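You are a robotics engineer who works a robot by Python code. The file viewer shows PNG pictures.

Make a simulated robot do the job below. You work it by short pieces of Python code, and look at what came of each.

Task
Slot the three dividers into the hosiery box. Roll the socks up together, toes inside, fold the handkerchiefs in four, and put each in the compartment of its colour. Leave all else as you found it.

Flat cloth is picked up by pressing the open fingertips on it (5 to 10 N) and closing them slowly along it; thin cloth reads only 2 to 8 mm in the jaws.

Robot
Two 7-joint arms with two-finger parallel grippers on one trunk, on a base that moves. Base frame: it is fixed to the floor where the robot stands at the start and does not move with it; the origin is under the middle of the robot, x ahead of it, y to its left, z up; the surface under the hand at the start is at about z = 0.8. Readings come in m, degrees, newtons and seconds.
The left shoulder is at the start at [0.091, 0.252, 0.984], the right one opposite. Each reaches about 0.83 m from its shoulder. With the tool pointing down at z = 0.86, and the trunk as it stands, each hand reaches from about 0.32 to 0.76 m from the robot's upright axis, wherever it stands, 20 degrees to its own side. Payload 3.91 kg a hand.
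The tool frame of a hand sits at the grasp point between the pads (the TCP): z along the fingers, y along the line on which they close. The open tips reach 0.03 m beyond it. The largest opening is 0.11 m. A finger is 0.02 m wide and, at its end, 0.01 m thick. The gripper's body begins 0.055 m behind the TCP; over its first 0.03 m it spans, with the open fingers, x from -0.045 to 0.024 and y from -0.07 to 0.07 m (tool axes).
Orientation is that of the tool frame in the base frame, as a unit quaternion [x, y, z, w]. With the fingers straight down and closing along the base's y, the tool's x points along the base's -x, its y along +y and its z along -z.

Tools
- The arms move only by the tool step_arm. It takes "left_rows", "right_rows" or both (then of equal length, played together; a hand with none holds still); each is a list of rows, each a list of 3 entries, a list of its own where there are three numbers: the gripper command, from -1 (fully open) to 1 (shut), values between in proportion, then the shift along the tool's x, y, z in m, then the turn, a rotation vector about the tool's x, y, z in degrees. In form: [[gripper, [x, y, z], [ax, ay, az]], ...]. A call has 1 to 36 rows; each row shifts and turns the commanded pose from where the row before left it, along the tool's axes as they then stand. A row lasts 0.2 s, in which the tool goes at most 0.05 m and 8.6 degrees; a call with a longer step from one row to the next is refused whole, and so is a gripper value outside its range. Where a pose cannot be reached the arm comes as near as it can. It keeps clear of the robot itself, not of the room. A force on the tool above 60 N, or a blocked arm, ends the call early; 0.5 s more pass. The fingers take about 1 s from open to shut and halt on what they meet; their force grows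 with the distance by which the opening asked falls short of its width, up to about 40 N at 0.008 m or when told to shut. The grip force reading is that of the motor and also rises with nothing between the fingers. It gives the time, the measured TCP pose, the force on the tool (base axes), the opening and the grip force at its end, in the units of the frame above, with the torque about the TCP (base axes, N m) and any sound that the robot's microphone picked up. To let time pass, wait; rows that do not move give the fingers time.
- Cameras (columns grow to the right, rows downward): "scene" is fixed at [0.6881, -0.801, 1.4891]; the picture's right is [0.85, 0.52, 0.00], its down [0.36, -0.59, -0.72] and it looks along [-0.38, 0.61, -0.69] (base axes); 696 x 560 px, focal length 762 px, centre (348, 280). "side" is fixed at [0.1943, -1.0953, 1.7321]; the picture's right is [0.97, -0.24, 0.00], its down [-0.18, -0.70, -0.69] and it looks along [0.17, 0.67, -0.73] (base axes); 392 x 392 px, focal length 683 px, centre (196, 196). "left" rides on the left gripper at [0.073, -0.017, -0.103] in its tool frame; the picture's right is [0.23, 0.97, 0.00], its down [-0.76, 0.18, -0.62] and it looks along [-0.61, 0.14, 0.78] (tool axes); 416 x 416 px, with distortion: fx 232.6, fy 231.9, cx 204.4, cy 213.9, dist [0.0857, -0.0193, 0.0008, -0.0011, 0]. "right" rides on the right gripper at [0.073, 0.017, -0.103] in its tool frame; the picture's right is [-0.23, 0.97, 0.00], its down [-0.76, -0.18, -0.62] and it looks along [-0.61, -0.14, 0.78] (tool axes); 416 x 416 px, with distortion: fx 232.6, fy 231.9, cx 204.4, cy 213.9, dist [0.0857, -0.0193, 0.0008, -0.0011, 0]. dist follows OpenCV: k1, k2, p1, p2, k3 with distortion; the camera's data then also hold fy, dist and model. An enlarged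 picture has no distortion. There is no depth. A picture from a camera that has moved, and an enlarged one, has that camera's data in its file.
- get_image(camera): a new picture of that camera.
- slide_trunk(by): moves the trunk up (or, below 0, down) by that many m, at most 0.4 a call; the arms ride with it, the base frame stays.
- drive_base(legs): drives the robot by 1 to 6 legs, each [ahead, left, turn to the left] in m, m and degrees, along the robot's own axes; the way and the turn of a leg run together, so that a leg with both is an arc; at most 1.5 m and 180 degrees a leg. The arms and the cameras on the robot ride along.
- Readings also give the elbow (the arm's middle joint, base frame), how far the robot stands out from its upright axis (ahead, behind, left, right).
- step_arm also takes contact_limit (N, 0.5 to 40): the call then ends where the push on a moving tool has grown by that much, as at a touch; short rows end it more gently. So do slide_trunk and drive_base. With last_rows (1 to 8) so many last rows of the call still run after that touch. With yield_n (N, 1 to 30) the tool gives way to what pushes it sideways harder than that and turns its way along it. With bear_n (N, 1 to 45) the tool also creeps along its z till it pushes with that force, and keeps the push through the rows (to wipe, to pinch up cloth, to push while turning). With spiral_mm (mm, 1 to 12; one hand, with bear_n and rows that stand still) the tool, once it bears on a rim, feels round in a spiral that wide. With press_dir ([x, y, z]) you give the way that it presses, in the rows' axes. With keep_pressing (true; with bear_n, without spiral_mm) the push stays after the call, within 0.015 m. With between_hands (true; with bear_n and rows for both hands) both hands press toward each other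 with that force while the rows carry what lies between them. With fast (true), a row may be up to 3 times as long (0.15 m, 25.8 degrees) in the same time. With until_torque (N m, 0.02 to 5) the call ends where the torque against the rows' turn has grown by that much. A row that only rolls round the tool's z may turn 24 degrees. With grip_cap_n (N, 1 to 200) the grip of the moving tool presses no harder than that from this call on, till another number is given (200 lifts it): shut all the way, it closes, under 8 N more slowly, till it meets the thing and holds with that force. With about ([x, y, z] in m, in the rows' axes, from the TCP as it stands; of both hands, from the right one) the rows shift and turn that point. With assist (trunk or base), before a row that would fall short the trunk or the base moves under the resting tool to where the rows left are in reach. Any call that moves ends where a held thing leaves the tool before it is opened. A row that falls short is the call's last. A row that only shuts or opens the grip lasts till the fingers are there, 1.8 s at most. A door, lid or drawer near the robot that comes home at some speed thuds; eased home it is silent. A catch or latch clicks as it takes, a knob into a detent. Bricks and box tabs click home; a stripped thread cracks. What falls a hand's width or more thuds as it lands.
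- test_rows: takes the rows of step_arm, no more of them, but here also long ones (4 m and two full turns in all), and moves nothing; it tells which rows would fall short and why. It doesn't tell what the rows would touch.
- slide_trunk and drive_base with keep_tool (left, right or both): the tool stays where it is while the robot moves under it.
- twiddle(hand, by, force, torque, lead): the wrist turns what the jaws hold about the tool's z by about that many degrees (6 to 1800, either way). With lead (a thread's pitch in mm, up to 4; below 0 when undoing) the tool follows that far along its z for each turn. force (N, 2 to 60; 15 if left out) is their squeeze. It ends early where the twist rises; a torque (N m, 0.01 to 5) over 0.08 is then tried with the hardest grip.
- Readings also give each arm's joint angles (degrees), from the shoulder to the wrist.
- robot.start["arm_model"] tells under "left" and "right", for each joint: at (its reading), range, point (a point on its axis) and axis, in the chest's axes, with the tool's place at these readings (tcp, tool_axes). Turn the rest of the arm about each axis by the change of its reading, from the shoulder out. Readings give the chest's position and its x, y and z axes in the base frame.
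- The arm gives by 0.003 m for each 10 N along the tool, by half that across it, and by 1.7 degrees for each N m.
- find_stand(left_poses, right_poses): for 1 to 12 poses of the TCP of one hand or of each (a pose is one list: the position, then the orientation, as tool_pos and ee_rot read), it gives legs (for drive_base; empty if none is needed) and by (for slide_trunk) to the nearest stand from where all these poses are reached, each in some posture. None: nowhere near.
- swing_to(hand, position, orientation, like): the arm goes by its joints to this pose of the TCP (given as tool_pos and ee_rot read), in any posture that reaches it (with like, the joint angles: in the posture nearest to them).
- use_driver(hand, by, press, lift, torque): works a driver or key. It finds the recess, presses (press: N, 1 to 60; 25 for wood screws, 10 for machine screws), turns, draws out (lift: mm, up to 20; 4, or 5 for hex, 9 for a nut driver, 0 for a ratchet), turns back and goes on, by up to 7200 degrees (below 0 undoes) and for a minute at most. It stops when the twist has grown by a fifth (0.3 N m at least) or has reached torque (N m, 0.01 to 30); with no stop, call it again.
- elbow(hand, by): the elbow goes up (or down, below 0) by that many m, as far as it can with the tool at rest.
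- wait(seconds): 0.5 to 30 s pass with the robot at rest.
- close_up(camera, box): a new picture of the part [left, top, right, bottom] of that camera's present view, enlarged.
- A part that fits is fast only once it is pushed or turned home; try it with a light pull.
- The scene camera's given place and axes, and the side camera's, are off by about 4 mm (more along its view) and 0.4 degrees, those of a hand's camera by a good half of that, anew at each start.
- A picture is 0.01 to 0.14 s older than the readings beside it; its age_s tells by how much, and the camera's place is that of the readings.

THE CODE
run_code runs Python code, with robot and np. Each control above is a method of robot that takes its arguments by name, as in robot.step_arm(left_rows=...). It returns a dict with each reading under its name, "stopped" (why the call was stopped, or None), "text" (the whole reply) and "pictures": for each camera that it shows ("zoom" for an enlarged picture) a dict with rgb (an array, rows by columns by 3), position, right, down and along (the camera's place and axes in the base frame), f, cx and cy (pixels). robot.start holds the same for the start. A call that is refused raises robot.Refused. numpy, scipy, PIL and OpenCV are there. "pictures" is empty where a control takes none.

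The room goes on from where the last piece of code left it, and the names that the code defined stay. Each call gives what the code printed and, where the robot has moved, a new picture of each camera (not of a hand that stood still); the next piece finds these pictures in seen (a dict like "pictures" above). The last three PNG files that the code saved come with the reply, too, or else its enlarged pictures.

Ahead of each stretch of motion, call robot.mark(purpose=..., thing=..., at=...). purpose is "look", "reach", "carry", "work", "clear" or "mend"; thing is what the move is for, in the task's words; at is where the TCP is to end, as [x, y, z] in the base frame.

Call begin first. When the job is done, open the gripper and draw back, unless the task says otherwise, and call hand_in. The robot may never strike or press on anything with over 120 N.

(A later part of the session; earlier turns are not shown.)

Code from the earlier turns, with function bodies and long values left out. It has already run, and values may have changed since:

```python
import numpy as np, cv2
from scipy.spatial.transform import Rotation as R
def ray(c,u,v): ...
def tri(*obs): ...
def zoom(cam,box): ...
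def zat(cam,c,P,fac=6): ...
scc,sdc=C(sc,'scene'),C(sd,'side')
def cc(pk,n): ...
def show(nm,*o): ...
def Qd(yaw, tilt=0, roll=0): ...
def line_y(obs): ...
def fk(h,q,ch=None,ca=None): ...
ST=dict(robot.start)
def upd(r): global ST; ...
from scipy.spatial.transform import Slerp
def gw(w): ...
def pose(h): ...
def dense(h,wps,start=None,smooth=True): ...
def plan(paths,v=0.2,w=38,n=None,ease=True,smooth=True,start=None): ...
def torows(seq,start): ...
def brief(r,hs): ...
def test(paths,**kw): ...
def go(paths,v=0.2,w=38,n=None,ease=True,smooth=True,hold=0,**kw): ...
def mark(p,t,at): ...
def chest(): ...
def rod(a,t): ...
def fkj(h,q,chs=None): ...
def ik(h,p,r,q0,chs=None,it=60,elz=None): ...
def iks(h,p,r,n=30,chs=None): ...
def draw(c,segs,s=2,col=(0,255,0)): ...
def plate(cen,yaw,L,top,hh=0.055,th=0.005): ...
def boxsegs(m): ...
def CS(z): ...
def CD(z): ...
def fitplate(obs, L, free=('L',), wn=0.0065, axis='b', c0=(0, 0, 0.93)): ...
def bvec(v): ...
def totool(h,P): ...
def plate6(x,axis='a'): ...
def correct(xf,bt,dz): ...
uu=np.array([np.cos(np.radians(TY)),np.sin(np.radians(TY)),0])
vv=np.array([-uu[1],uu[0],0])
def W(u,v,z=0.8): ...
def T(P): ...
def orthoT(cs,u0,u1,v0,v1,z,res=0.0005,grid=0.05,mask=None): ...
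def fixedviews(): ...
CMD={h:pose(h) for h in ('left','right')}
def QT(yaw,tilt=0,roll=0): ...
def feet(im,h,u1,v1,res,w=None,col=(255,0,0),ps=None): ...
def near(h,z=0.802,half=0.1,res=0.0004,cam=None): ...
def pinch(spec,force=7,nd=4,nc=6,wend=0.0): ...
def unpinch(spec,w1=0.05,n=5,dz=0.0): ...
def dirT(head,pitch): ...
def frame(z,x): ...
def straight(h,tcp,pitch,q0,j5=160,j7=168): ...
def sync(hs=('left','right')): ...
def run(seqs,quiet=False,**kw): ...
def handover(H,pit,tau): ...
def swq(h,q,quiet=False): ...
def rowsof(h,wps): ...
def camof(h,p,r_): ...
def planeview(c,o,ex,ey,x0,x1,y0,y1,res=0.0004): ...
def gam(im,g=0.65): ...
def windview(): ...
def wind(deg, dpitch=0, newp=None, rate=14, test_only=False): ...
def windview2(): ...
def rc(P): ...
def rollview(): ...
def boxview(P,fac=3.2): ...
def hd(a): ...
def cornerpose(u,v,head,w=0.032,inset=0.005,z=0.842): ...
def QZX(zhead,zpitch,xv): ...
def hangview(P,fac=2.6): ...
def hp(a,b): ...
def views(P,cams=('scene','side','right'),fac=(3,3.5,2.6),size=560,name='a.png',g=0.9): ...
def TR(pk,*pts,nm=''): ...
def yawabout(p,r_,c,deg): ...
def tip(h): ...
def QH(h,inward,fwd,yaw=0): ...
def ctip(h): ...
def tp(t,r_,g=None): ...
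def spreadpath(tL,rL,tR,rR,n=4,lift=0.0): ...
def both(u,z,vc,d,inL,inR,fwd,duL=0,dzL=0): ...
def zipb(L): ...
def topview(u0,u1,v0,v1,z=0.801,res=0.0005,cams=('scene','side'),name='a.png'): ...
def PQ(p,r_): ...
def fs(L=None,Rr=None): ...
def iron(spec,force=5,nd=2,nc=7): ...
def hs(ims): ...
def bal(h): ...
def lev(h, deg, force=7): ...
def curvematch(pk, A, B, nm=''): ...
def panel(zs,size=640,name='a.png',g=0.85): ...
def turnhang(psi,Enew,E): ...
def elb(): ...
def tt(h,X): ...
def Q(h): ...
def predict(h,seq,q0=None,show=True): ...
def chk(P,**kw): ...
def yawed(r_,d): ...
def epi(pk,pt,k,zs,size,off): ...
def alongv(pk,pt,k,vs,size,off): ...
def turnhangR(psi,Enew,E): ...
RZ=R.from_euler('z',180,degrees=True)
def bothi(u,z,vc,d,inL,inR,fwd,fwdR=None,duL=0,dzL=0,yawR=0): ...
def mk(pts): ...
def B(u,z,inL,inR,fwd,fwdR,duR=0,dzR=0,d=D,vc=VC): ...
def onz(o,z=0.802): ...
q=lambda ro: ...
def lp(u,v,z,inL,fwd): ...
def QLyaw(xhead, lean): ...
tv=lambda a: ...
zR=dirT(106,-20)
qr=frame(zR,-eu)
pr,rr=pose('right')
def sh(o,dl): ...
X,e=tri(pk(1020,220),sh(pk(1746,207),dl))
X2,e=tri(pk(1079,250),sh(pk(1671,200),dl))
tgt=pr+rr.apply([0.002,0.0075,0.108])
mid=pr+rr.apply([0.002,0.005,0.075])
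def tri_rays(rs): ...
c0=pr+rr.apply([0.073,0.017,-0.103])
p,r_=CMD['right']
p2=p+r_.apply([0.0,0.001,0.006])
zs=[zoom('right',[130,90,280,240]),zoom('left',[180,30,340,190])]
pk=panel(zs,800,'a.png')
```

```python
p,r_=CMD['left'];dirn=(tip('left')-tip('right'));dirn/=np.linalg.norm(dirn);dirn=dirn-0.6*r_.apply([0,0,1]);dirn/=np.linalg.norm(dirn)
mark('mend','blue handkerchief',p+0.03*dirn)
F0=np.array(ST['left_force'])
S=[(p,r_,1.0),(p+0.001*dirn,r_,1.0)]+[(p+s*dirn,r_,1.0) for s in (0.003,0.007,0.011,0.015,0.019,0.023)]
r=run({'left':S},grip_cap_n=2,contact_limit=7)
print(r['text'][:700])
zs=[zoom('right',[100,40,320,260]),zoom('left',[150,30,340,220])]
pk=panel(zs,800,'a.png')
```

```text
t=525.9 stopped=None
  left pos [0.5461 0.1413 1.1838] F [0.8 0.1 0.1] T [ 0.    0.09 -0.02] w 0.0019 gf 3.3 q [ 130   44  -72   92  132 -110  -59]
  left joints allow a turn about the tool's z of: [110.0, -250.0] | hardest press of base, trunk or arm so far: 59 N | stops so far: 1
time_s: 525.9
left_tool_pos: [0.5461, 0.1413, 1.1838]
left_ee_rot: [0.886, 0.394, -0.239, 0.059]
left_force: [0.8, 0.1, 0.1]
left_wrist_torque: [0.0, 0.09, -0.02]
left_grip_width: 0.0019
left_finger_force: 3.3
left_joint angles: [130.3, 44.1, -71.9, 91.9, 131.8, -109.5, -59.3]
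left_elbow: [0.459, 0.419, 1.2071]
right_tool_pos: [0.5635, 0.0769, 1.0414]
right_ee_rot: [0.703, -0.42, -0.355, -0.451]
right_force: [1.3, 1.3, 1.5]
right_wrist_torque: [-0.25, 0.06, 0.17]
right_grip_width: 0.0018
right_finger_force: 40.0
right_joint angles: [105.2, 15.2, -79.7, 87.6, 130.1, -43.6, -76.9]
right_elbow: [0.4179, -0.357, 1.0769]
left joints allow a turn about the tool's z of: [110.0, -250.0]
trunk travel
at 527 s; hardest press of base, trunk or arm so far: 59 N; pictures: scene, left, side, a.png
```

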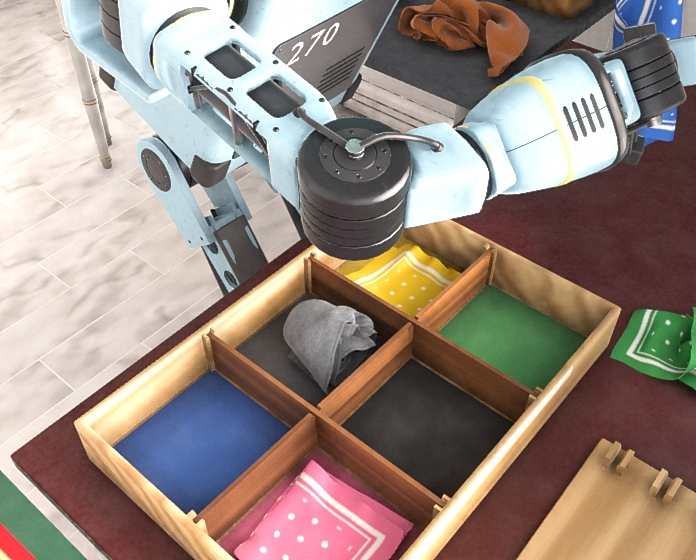

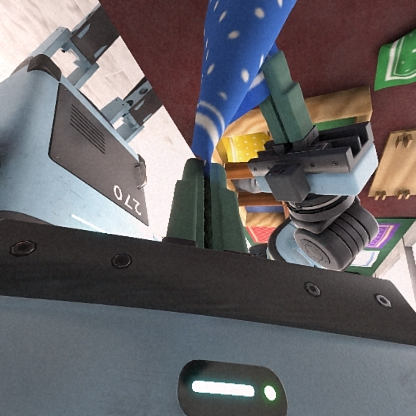

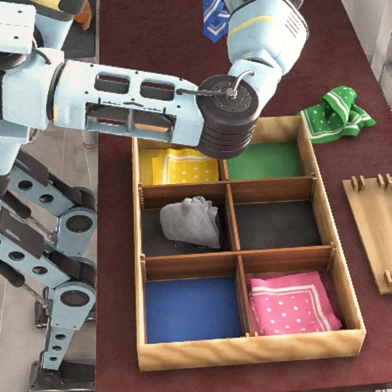

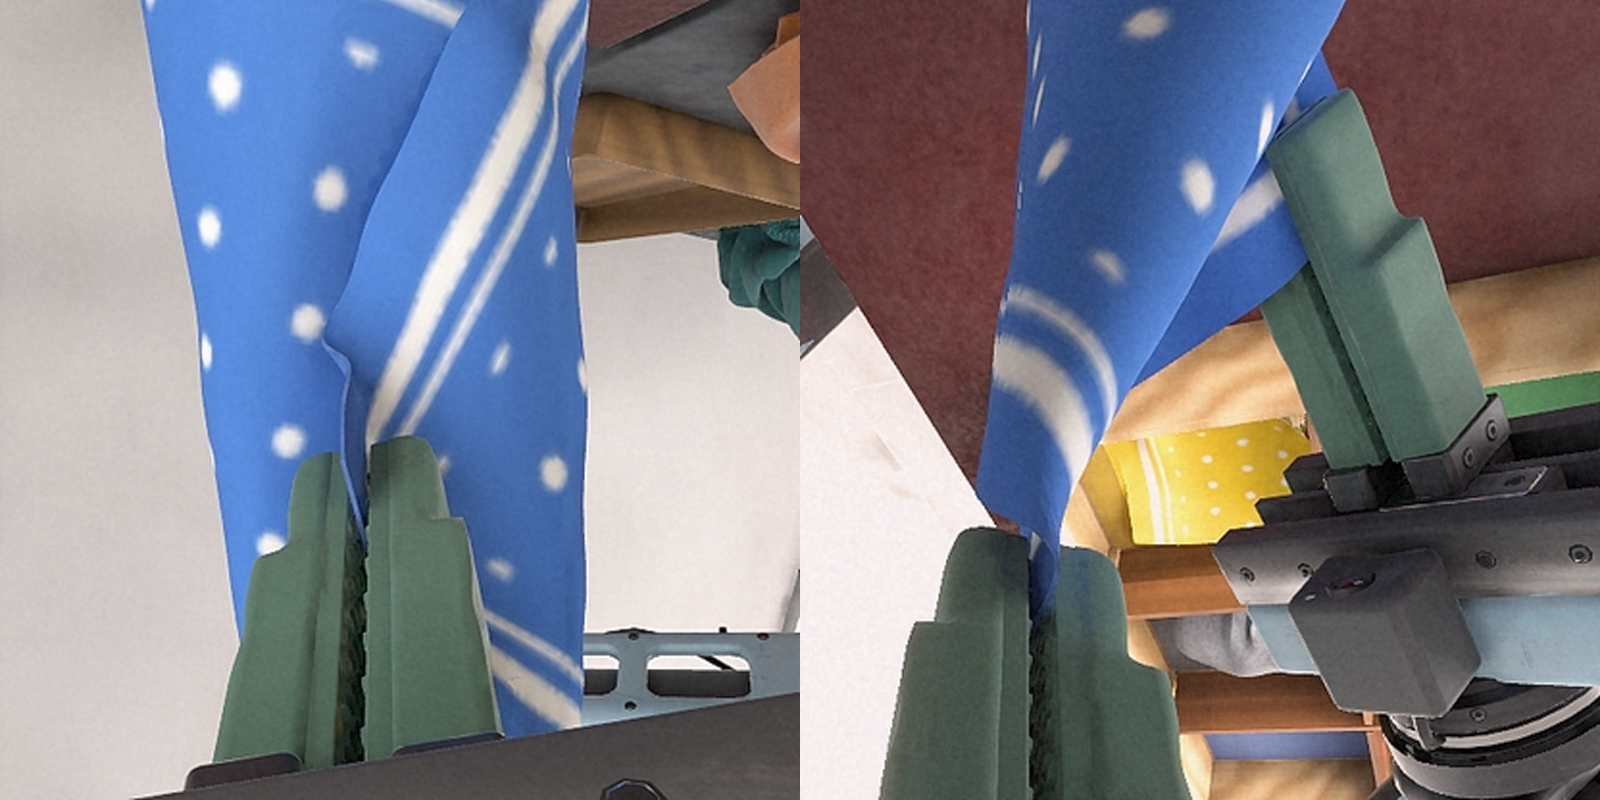

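```python
VC=0.16
qL3=QH('left',-6,12)*RZ;qR3=QH('right',14,5)
sR=Slerp([0,1],R.concatenate([CMD['right'][1],qR3]))
PL=[tp(W(0.53,0.225,1.145),QLyaw(122,-0.35*vv),1),tp(W(0.555,0.24,1.12),QLyaw(195,0.17*uu-0.15*vv),1),tp(W(0.58,0.26,1.09),qL3,1)]
PR=[tp(W(0.548,0.16,1.035),sR(0.25),1),tp(W(0.565,0.115,1.055),sR(0.6),1),tp(W(0.58,0.063,1.09),qR3,1)]
P={'left':PL,'right':PR}
ok=chk(P,v=0.1,w=40)
sq=plan(P,v=0.1,w=40)
for h in sq:
    for x in predict(h,sq[h],show=False)[::4]: print(h,np.round(x[0]),np.round(x[2],3),round(x[1],4))
print(len(sq['left']))
if ok:
    mark('work','blue handkerchief',PL[-1][0])
    r=go(P,v=0.1,w=40,grip_cap_n=200);elb()
    pk=views(W(0.58,0.16,0.98),cams=('scene','side'),fac=(2.2,2.2),size=800)
```

```text
left min elbow z 1.208 end elbow [0.356 0.487 1.277] end q [ 152.   45. -105.  107.  103.  -92.  150.] max err 0.0001 min|j6| 90
right min elbow z 1.080 end elbow [ 0.426 -0.268  1.312] end q [ 150.   11. -106.   86.  124.  -70.  -22.] max err 0.0002 min|j6| 41
every row is in reach
left [ 131.   44.  -72.   92.  132. -109.  -57.] [0.39  0.484 1.208] 0.0001
left [ 134.   49.  -76.   98.  128. -101.  -31.] [0.368 0.505 1.216] 0.0
left [139.  52. -82. 103. 122. -95.  -1.] [0.351 0.516 1.229] 0.0
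left [143.  53. -86. 106. 117. -92.  30.] [0.341 0.52  1.238] 0.0
left [146.  52. -92. 108. 112. -90.  62.] [0.341 0.516 1.249] 0.0
left [149.  51. -97. 109. 108. -90.  94.] [0.342 0.51  1.259] 0.0
left [ 151.   48. -102.  109.  104.  -90.  126.] [0.348 0.5   1.27 ] 0.0
left [ 152.   45. -105.  107.  103.  -92.  150.] [0.356 0.487 1.277] 0.0001
right [106.  15. -80.  88. 130. -43. -76.] [ 0.467 -0.292  1.08 ] 0.0
right [112.  17. -85.  91. 127. -42. -67.] [ 0.469 -0.302  1.112] 0.0
right [118.  18. -89.  93. 124. -41. -57.] [ 0.468 -0.309  1.147] 0.0
right [126.  19. -94.  94. 122. -44. -46.] [ 0.464 -0.31   1.19 ] 0.0
right [134.  18. -98.  94. 121. -48. -38.] [ 0.456 -0.307  1.229] 0.0
right [ 140.   16. -101.   92.  121.  -55.  -30.] [ 0.446 -0.297  1.264] 0.0
right [ 146.   14. -104.   89.  122.  -63.  -25.] [ 0.435 -0.282  1.293] 0.0
right [ 150.   11. -106.   86.  124.  -70.  -22.] [ 0.426 -0.268  1.312] 0.0
29
t=533.8 stopped=None
  left pos [0.6061 0.169  1.119 ] F [0.6 0.  0.3] T [ 0.01  0.09 -0.03] w 0.0016 gf 39.2 q [ 151   45 -104  107  102  -92  150]
  right pos [ 0.5797 -0.0316  1.1186] F [ 0.4  0.7 -0.2] T [-0.1   0.05  0.03] w 0.0018 gf 39.9 q [ 149   11 -105   86  123  -70  -22]
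  left joints allow a turn about the tool's z of: [320.0, -20.0] | right joints allow a turn about the tool's z of: [210.0, -150.0] | hardest press of base, trunk or arm so far: 59 N | stops so far: 1
elbows [0.357 0.488 1.275] [ 0.427 -0.269  1.31 ]
at 535 s; hardest press of base, trunk or arm so far: 59 N; pictures: scene, right, left, side, a.png
```

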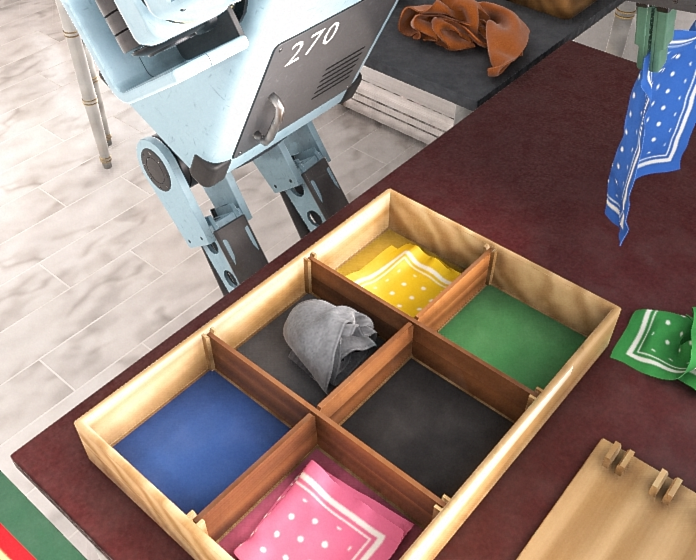

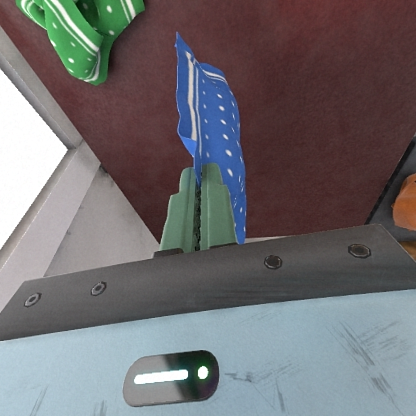

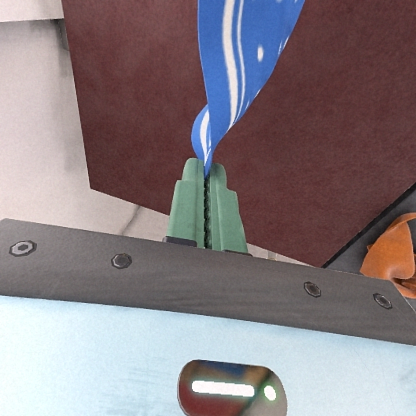

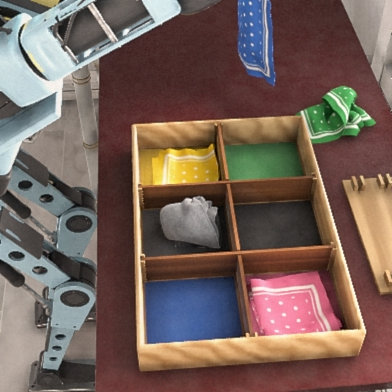

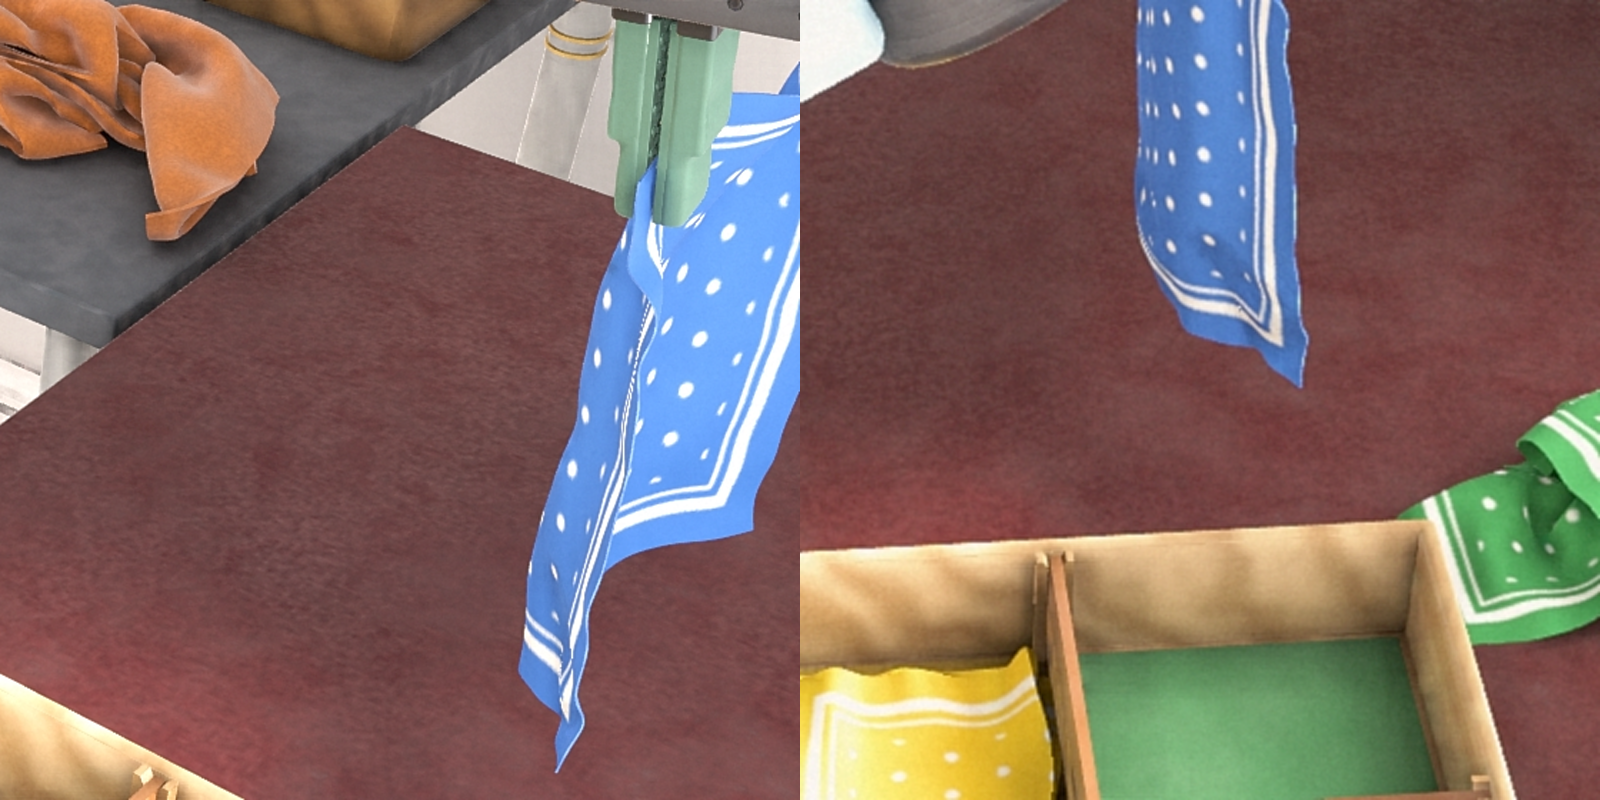

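```python
def BB(u,z,d,inL,inR,fwdL,fwdR,duR=0,dzR=0,vc=0.165):
    return tp(W(u,vc+d/2,z),QH('left',inL,fwdL)*RZ,1),tp(W(u+duR,vc-d/2,z+dzR),QH('right',inR,fwdR),1)
def mk2(pts): return {'left':[p[0] for p in pts],'right':[p[1] for p in pts]}
P=mk2([BB(0.595,1.085,0.224,-8,10,8,3,dzR=-0.01,vc=0.168)])
mark('work','blue handkerchief',P['left'][0][0])
r=go(P,v=0.03,w=20,contact_limit=2)
print(np.linalg.norm(tip('left')-tip('right')))
pk=views(W(0.59,0.16,0.97),cams=('scene','side'),fac=(2.2,2.2),size=800)
```

```text
t=536.5 stopped=stopped in row 7 (left hand): the force on the tool changed by as much as was asked; the commanded pose now lies on the row's line, as far along as the tool got
  left pos [0.6198 0.1801 1.1157] F [ 0.3 -1.8  0.3] T [-0.02  0.08 -0.03] w 0.0016 gf 40.1 q [ 150   44 -105  103  103  -95  146]
  right pos [ 0.5904 -0.0364  1.1084] F [0.7 2.7 0. ] T [-0.1   0.05  0.03] w 0.0018 gf 40.3 q [ 148    9 -107   81  124  -74  -25]
  left joints allow a turn about the tool's z of: [320.0, -30.0] | right joints allow a turn about the tool's z of: [180.0, -150.0] | hardest press of base, trunk or arm so far: 59 N | stops so far: 1 | stopped in row 7 (left hand): the force on the tool changed by as much as was asked; the commanded pose now lies on the row's line, as far along as the tool got
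0.21694687452181272
at 537 s; hardest press of base, trunk or arm so far: 59 N; pictures: scene, right, left, side, a.png
```

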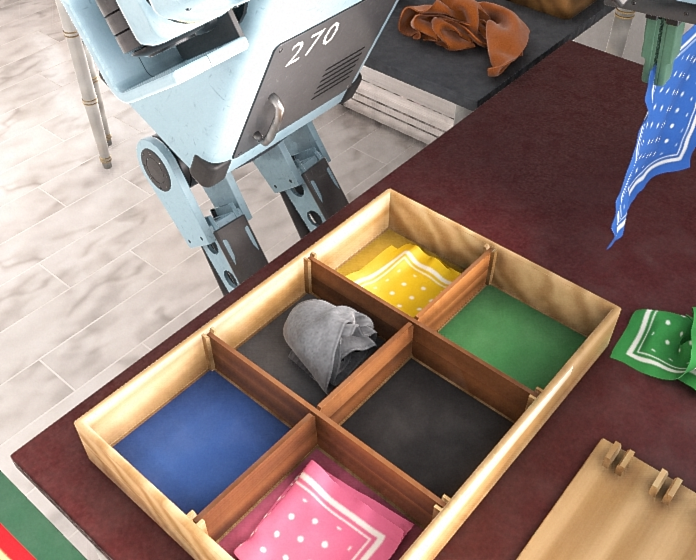

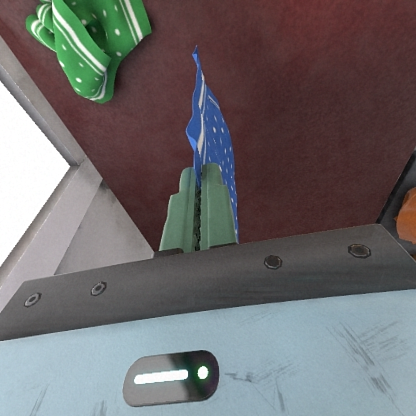

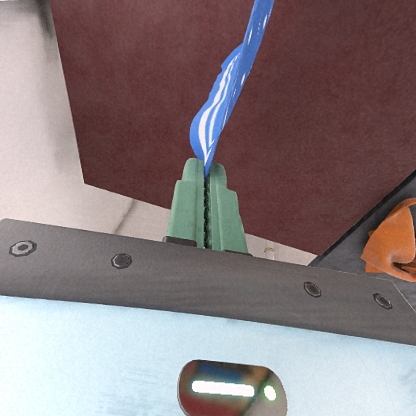

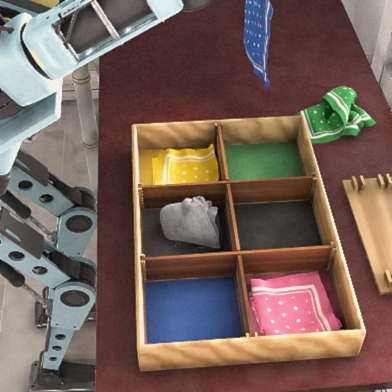

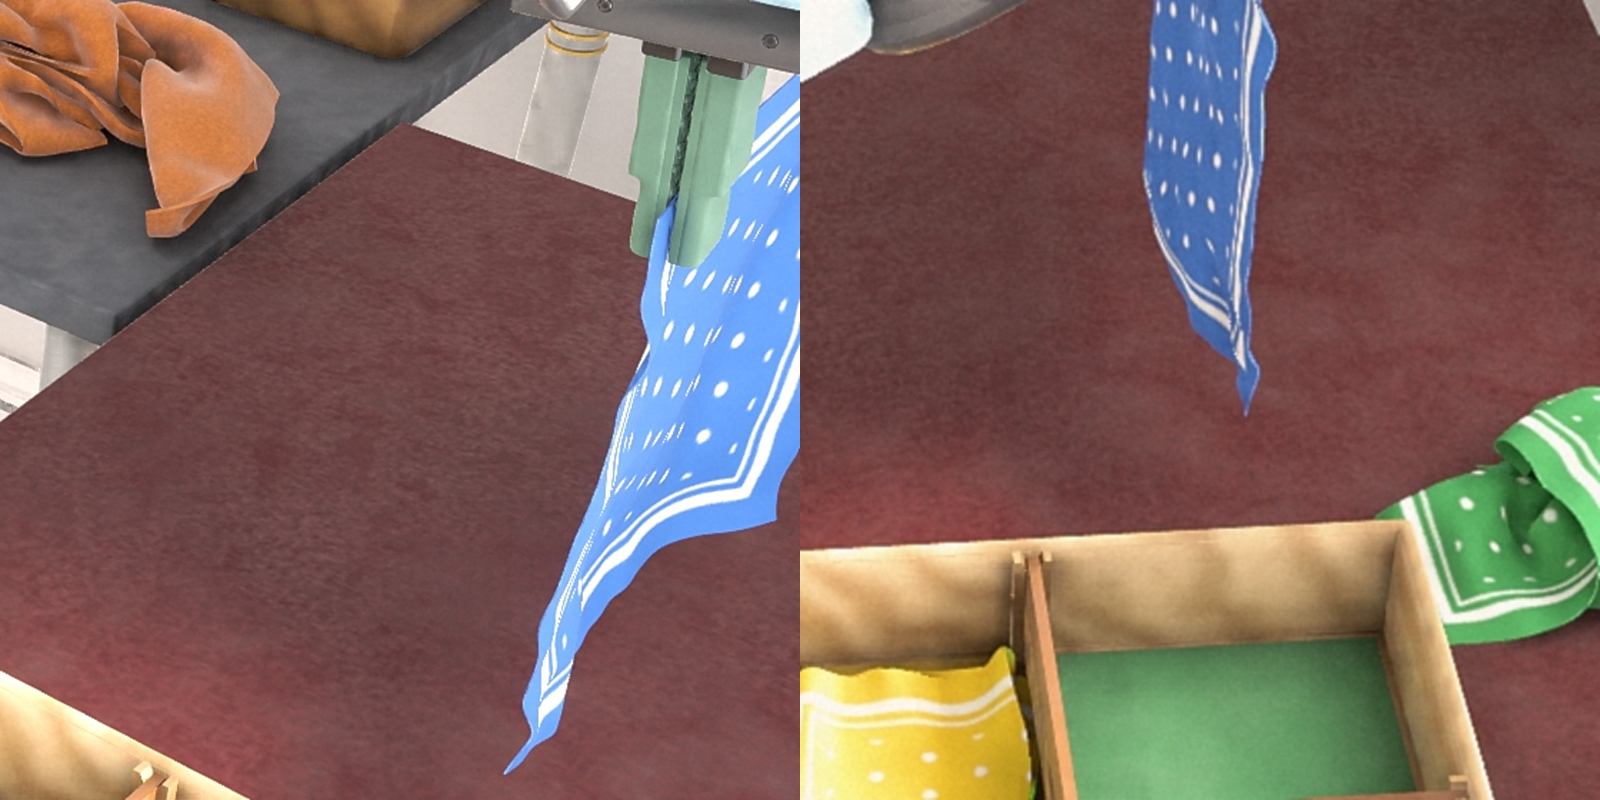

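```python
TR(pk,(505,774),(1246,415),nm='BR')
l=robot.get_image(camera='left')['pictures']['left']
X,e=tri(pk(776,520),(l,242,44));print('BL',T(X),e)
print(T(tip('left')),T(tip('right')))
D=0.213
lay=[BB(0.612,1.045,D,-8,10,5,0,0,-0.008),BB(0.597,1.005,D,-8,10,0,-3,0.002,-0.008),BB(0.55,0.95,D,-8,10,-5,-7,0.004,-0.006),BB(0.49,0.897,D,-8,10,-10,-11,0.006,-0.003),BB(0.435,0.868,D,-8,10,-14,-14,0.008,0)]
back=[BB(0.47,0.877,D,-8,10,-16,-16,0.004,-0.003),BB(0.51,0.875,D,-8,10,-19,-19,-0.003,-0.003),BB(0.548,0.85,D,-8,10,-23,-23,-0.007,0),BB(0.592,0.815,D,-8,10,-25,-25,-0.008,0)]
P=mk2(lay+back);print(chk(P,v=0.1,w=28))
sq=plan(P,v=0.1,w=28)
for h in sq:
    for x in predict(h,sq[h],show=False)[::4]: print(h,np.round(x[0]),np.round(x[2],3),round(x[1],4))
```

```text
BR [0.5979 0.0318 0.8689] [0.0, 0.0]
BL [0.6048 0.2402 0.8795] [0.0105, 0.0105]
[0.5904 0.2748 1.0863] [0.591 0.058 1.079]
left min elbow z 1.129 end elbow [0.449 0.404 1.129] end q [ 117.   28. -115.   71.  109.  -91.  127.] max err 0.0002 min|j6| 83
right min elbow z 1.110 end elbow [ 0.474 -0.191  1.11 ] end q [ 114.   -2. -114.   51.  130.  -79.  -43.] max err 0.0001 min|j6| 53
every row is in reach
True
left [ 149.   44. -105.  102.  102.  -94.  145.] [0.368 0.48  1.269] 0.0001
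left [ 142.   41. -108.   98.  102.  -92.  143.] [0.39  0.469 1.243] 0.0
left [ 137.   44. -111.  107.  102.  -89.  148.] [0.387 0.484 1.219] 0.0
left [ 133.   47. -114.  116.  100.  -86.  154.] [0.381 0.498 1.196] 0.0
left [ 130.   50. -117.  123.   99.  -84.  159.] [0.375 0.508 1.179] 0.0001
left [ 128.   41. -115.  102.  107.  -89.  144.] [0.408 0.471 1.176] 0.0
left [ 120.   31. -115.   78.  109.  -91.  131.] [0.442 0.42  1.141] 0.0
right [ 147.    8. -107.   80.  124.  -74.  -25.] [ 0.435 -0.252  1.3  ] 0.0001
right [ 140.    6. -110.   77.  124.  -72.  -28.] [ 0.453 -0.242  1.262] 0.0
right [ 137.    8. -112.   86.  122.  -66.  -22.] [ 0.46  -0.252  1.241] 0.0
right [ 134.    9. -115.   96.  120.  -59.  -15.] [ 0.465 -0.256  1.224] 0.0
right [ 132.    8. -117.  104.  118.  -54.   -9.] [ 0.468 -0.255  1.215] 0.0001
right [ 126.    7. -114.   85.  126.  -66.  -24.] [ 0.474 -0.247  1.182] 0.0
right [ 117.    1. -114.   60.  129.  -76.  -38.] [ 0.476 -0.209  1.127] 0.0
at 537 s; hardest press of base, trunk or arm so far: 59 N; pictures: scene, side
```

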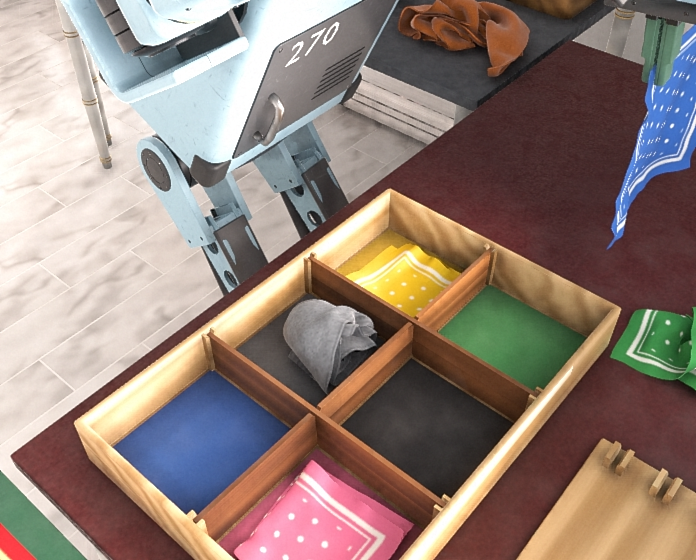

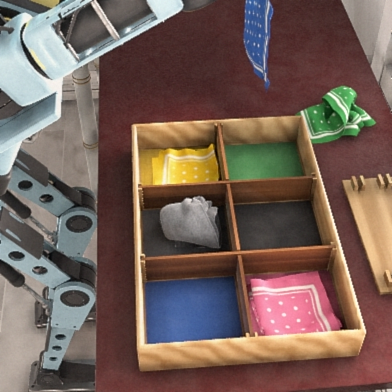

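```python
lay=[BB(0.62,1.058,D,-8,10,6,1,0,-0.01),BB(0.617,1.03,D,-8,10,4,0,0,-0.01),BB(0.592,0.998,D,-8,10,0,-3,0.002,-0.009),BB(0.546,0.948,D,-8,10,-5,-7,0.004,-0.006),BB(0.488,0.897,D,-8,10,-10,-11,0.006,-0.003),BB(0.43,0.868,D,-8,10,-14,-14,0.008,0)]
P=mk2(lay)
if chk(P,v=0.1,w=28):
    mark('work','blue handkerchief',P['left'][-1][0])
    r=go(P,v=0.1,w=28)
    pk=views(W(0.53,0.16,0.82),cams=('scene','side'),fac=(2.6,2.8),size=800)
```

```text
left min elbow z 1.179 end elbow [0.372 0.511 1.179] end q [ 130.   50. -117.  126.   98.  -83.  160.] max err 0.0001 min|j6| 83
right min elbow z 1.218 end elbow [ 0.467 -0.254  1.218] end q [ 133.    8. -118.  106.  117.  -53.   -7.] max err 0.0002 min|j6| 53
every row is in reach
t=541.2 stopped=None
  left pos [0.4699 0.1995 0.8983] F [ 0.6 -0.9  0.5] T [-0.01  0.03  0.01] w 0.0016 gf 39.8 q [ 130   50 -117  126   99  -84  160]
  right pos [ 0.4466 -0.0146  0.8979] F [0.1 1.3 0.6] T [-0.08 -0.05  0.02] w 0.0018 gf 40.1 q [ 134    8 -118  106  118  -53   -6]
  left joints allow a turn about the tool's z of: [330.0, -10.0] | right joints allow a turn about the tool's z of: [210.0, -170.0] | hardest press of base, trunk or arm so far: 59 N | stops so far: 1
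at 541 s; hardest press of base, trunk or arm so far: 59 N; pictures: scene, right, left, side, a.png
```

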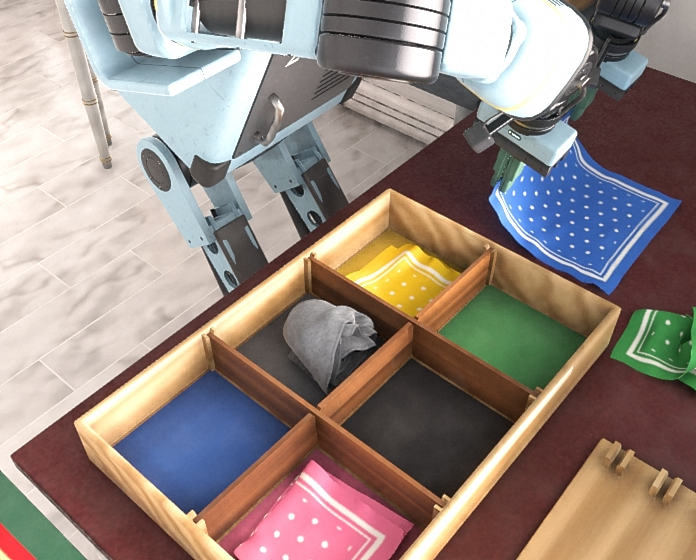

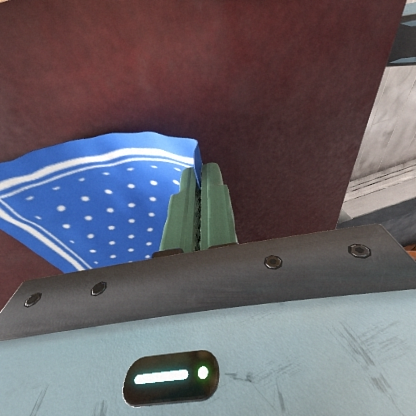

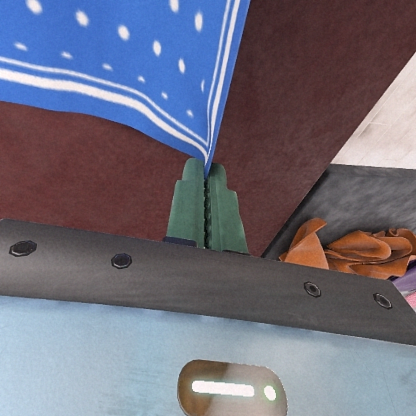

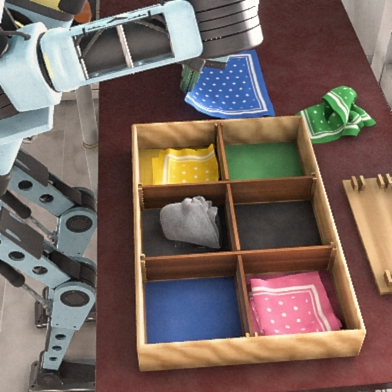

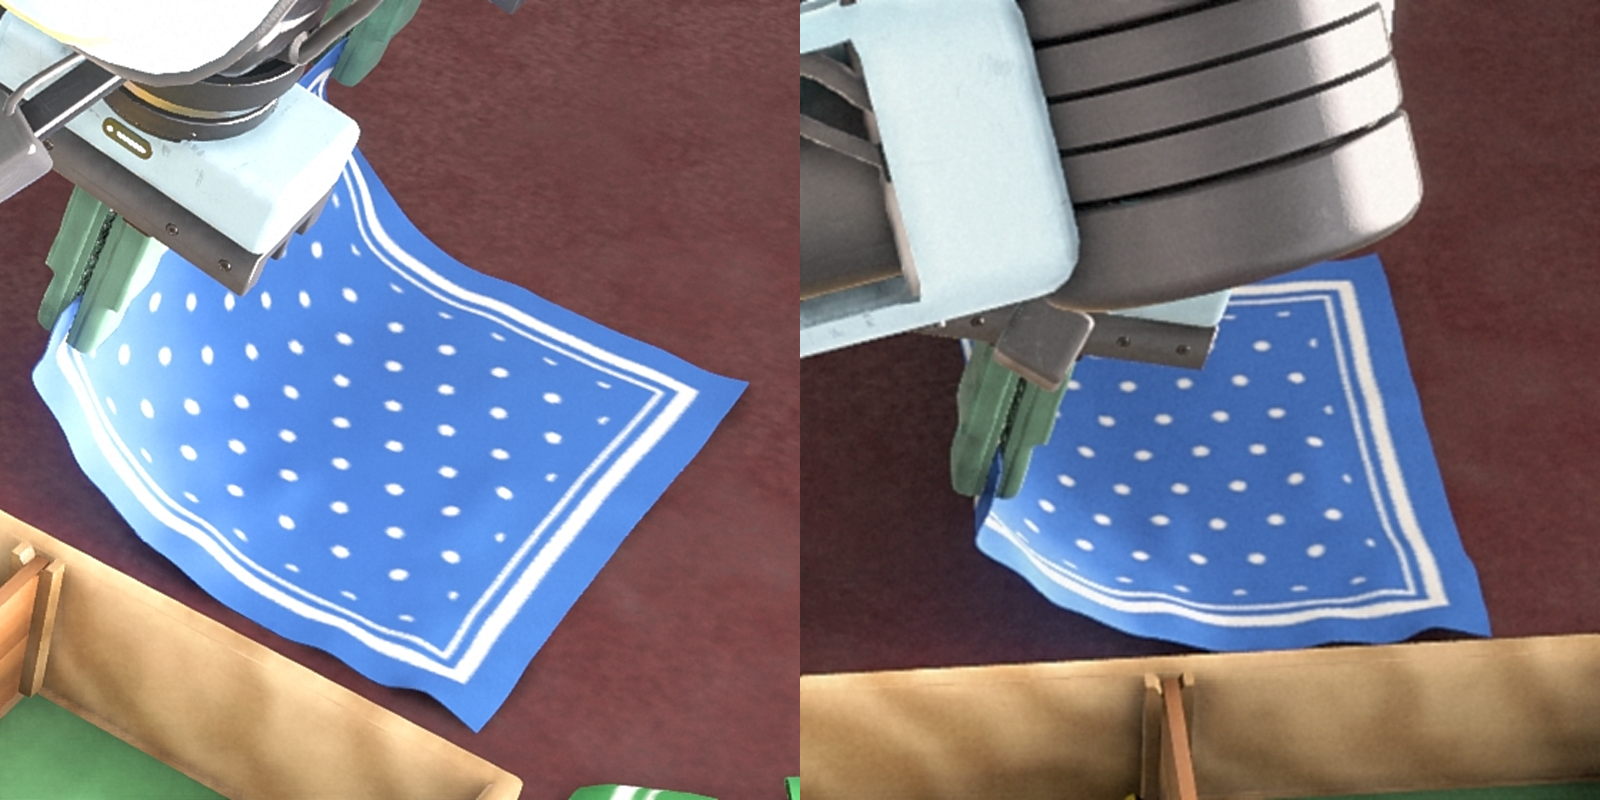

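```python
TR(pk,(477,731),(1490,636),nm='BR');TR(pk,(748,382),(1378,255),nm='BL')
print(onz(pk(477,731),0.8),onz(pk(748,382),0.8),onz(pk(620,540),0.8))
print('right edge',onz(pk(290,635),0.801),onz(pk(200,575),0.803),'left edge',onz(pk(600,328),0.801),onz(pk(480,272),0.801))
zs=[zoom('right',[150,120,250,220]),zoom('left',[155,110,255,210]),CS(zat('scene',scc,tip('left'),6))]
pk2=panel(zs,600,'b.png')
print(T(tip('left')),T(tip('right')))
```

```text
BR [0.6224 0.038  0.7989] [0.0001, 0.0001]
BL [0.6168 0.2761 0.8025] [0.0003, 0.0003]
[0.6227 0.037  0.8   ] [0.6161 0.2801 0.8   ] [0.6178 0.1608 0.8   ]
right edge [0.5511 0.0369 0.801 ] [0.5118 0.0417 0.803 ] left edge [0.5577 0.2737 0.801 ] [0.5044 0.2772 0.801 ]
[0.4274 0.2718 0.8695] [0.4365 0.0573 0.8692]
at 541 s; hardest press of base, trunk or arm so far: 59 N; pictures: b.png
```

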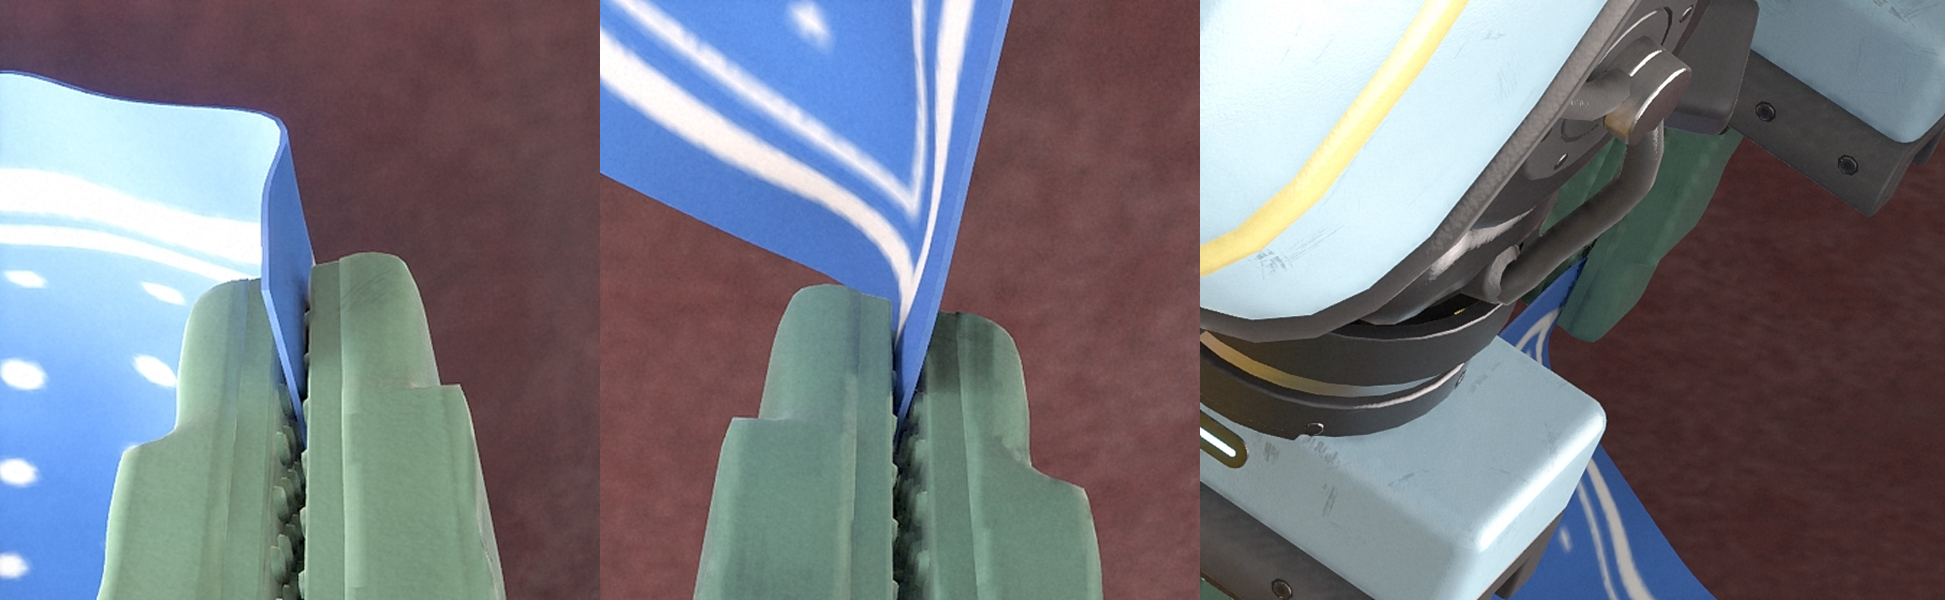

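```python
back=[BB(0.472,0.882,D,-8,10,-16,-16,0.005,-0.004,0.166),BB(0.518,0.878,D,-8,10,-19,-19,0.0,-0.004,0.166),BB(0.558,0.853,D,-8,10,-23,-23,-0.002,-0.002,0.167),BB(0.584,0.827,D,-8,10,-25,-25,-0.003,0,0.167),BB(0.599,0.814,D,-8,10,-25,-25,-0.003,0,0.167)]
P=mk2(back)
if chk(P,v=0.08,w=28):
    mark('work','blue handkerchief',P['left'][-1][0])
    r=go(P,v=0.08,w=28)
    zs=[zoom('right',[90,20,350,280]),zoom('left',[90,0,370,280])]
    pk2=panel(zs,760,'b.png')
    pk=views(W(0.56,0.16,0.81),cams=('scene','side'),fac=(2.8,3),size=760)
```

```text
left min elbow z 1.127 end elbow [0.451 0.399 1.127] end q [ 117.   27. -115.   68.  109.  -92.  126.] max err 0.0001 min|j6| 84
right min elbow z 1.104 end elbow [ 0.471 -0.177  1.104] end q [ 113.   -5. -114.   45.  130.  -81.  -46.] max err 0.0001 min|j6| 53
every row is in reach
t=544.7 stopped=None
  left pos [0.6423 0.1767 0.8408] F [ 0.1 -0.9  0.4] T [-0.03 -0.02  0.02] w 0.0016 gf 39.5 q [ 116   28 -114   69  108  -92  126]
  right pos [ 0.607  -0.0391  0.8407] F [0.2 1.2 0.9] T [-0.06 -0.08  0.  ] w 0.0016 gf 40.2 q [ 112   -4 -113   46  128  -82  -45]
  left joints allow a turn about the tool's z of: [300.0, -50.0] | right joints allow a turn about the tool's z of: [220.0, -130.0] | hardest press of base, trunk or arm so far: 59 N | stops so far: 1
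at 545 s; hardest press of base, trunk or arm so far: 59 N; pictures: scene, right, left, side, b.png, a.png
```

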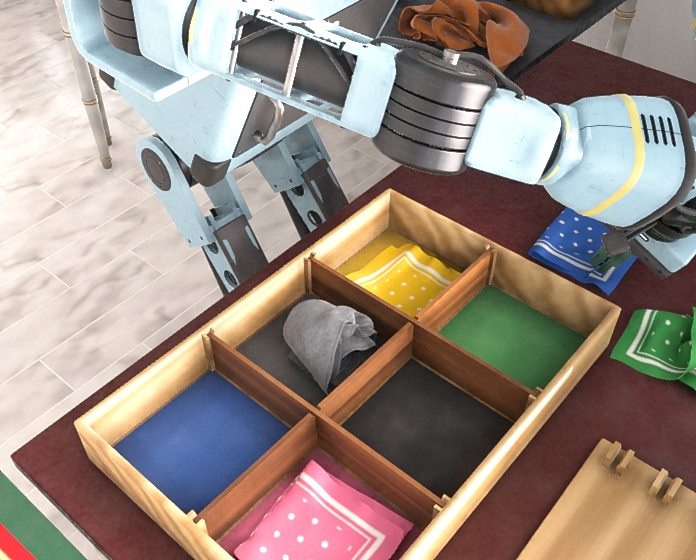

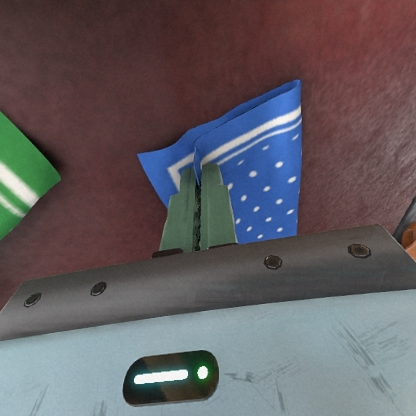

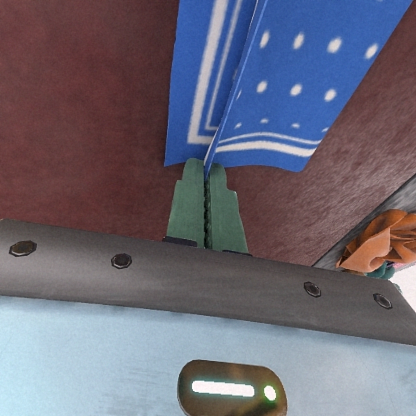

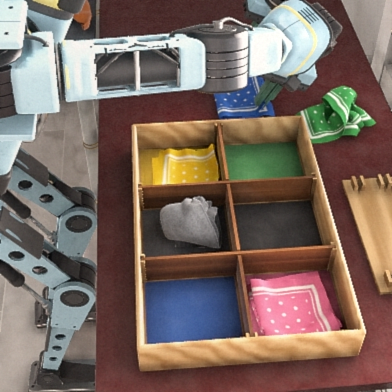

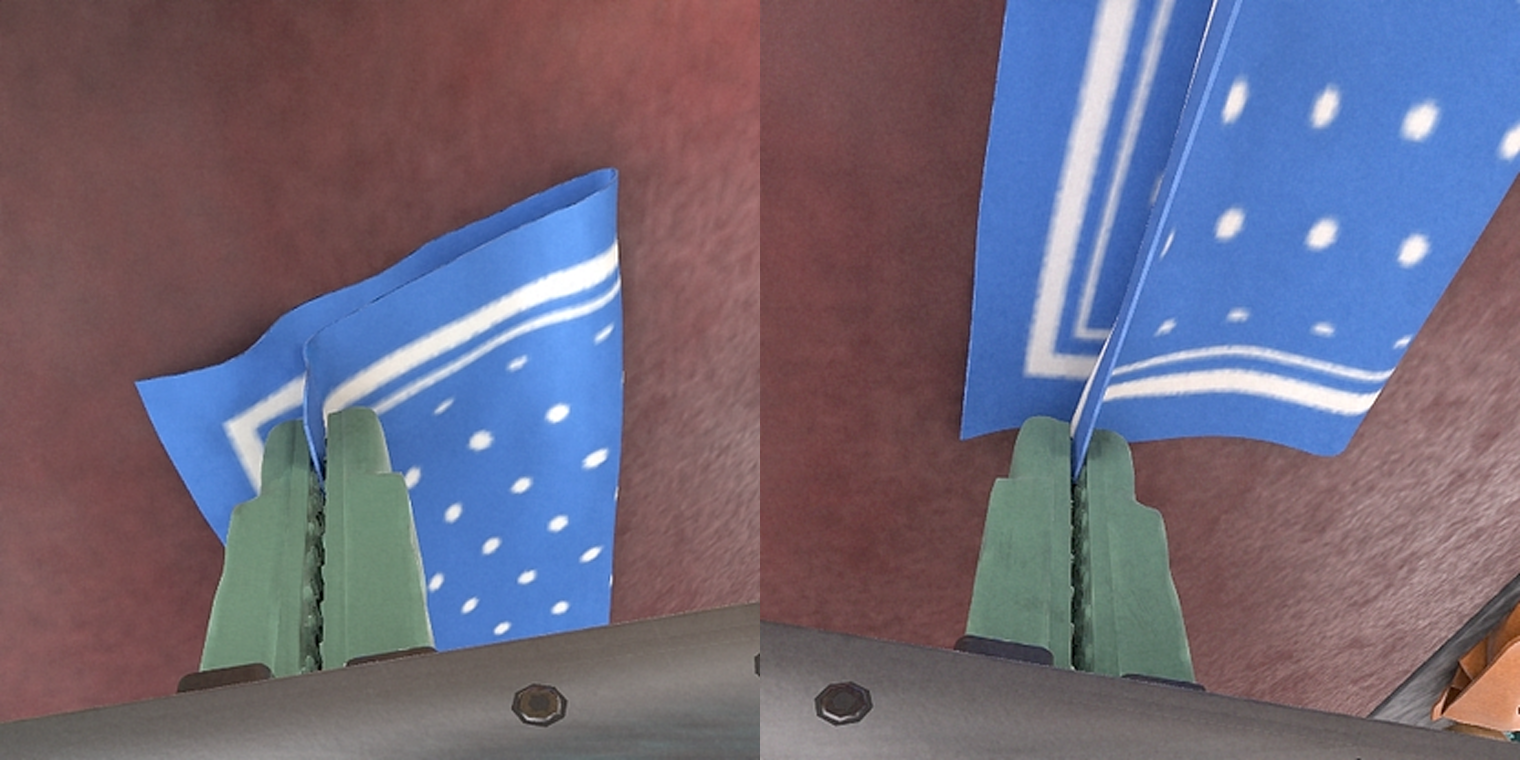

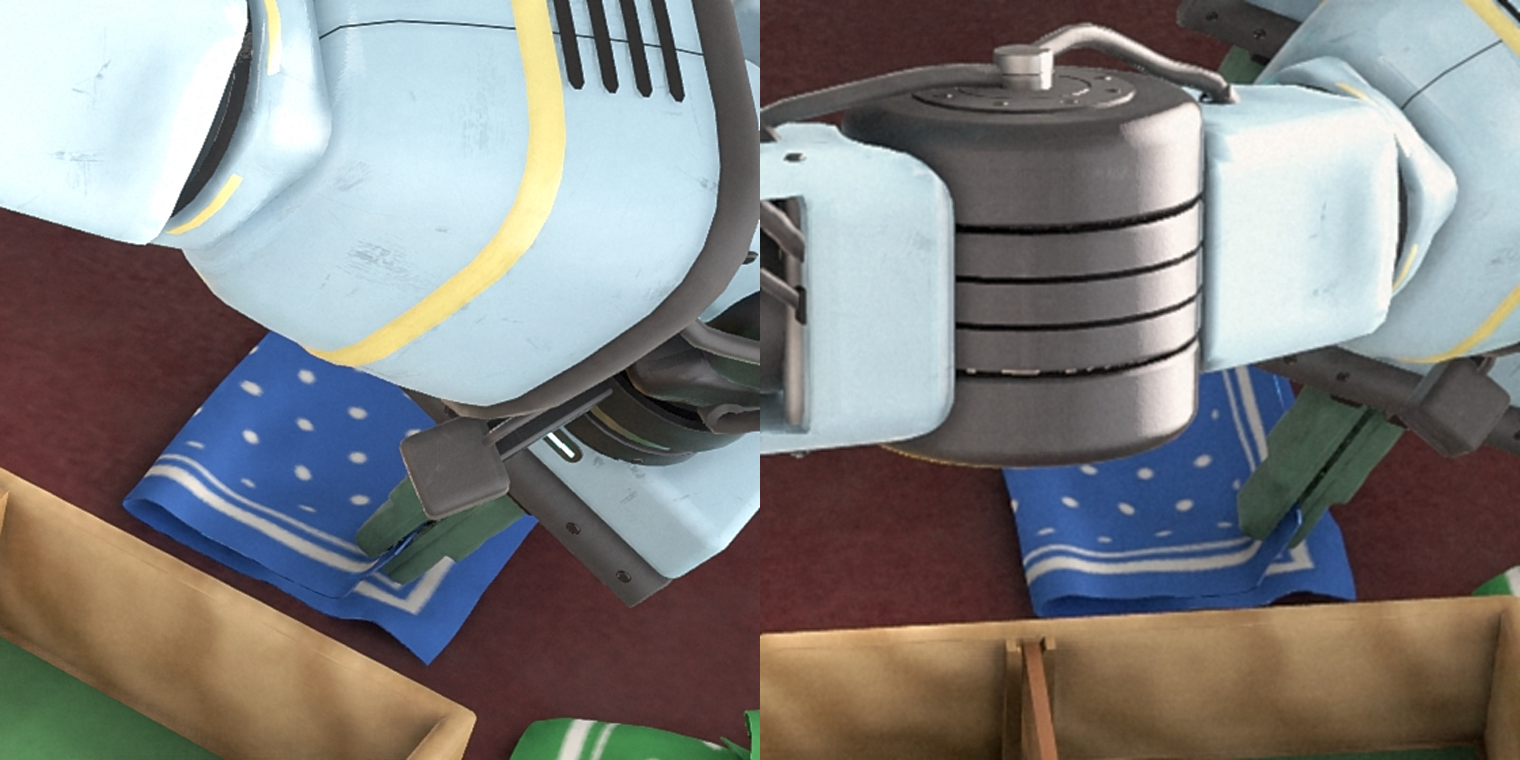

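```python
print('R crease',onz(pk2(616,172),0.804),onz(pk2(622,400),0.804),'BR',onz(pk2(135,382),0.8))
print('L crease',onz(pk2(1345,452),0.804),onz(pk2(1500,205),0.804),'BL',onz(pk2(961,439),0.8))
print('scene crease',onz(pk(124,503),0.804),onz(pk(260,345),0.804),'BR',onz(pk(430,664),0.8))
```

```text
R crease [0.5109 0.0329 0.804 ] [0.5041 0.0974 0.804 ] BR [0.6235 0.0298 0.8   ]
L crease [0.4921 0.2867 0.804 ] [0.4948 0.213  0.804 ] BL [0.619  0.2753 0.8   ]
scene crease [0.5059 0.0359 0.804 ] [0.4996 0.1447 0.804 ] BR [0.6229 0.0367 0.8   ]
at 545 s; hardest press of base, trunk or arm so far: 59 N; pictures: none, as the robot has not moved
```

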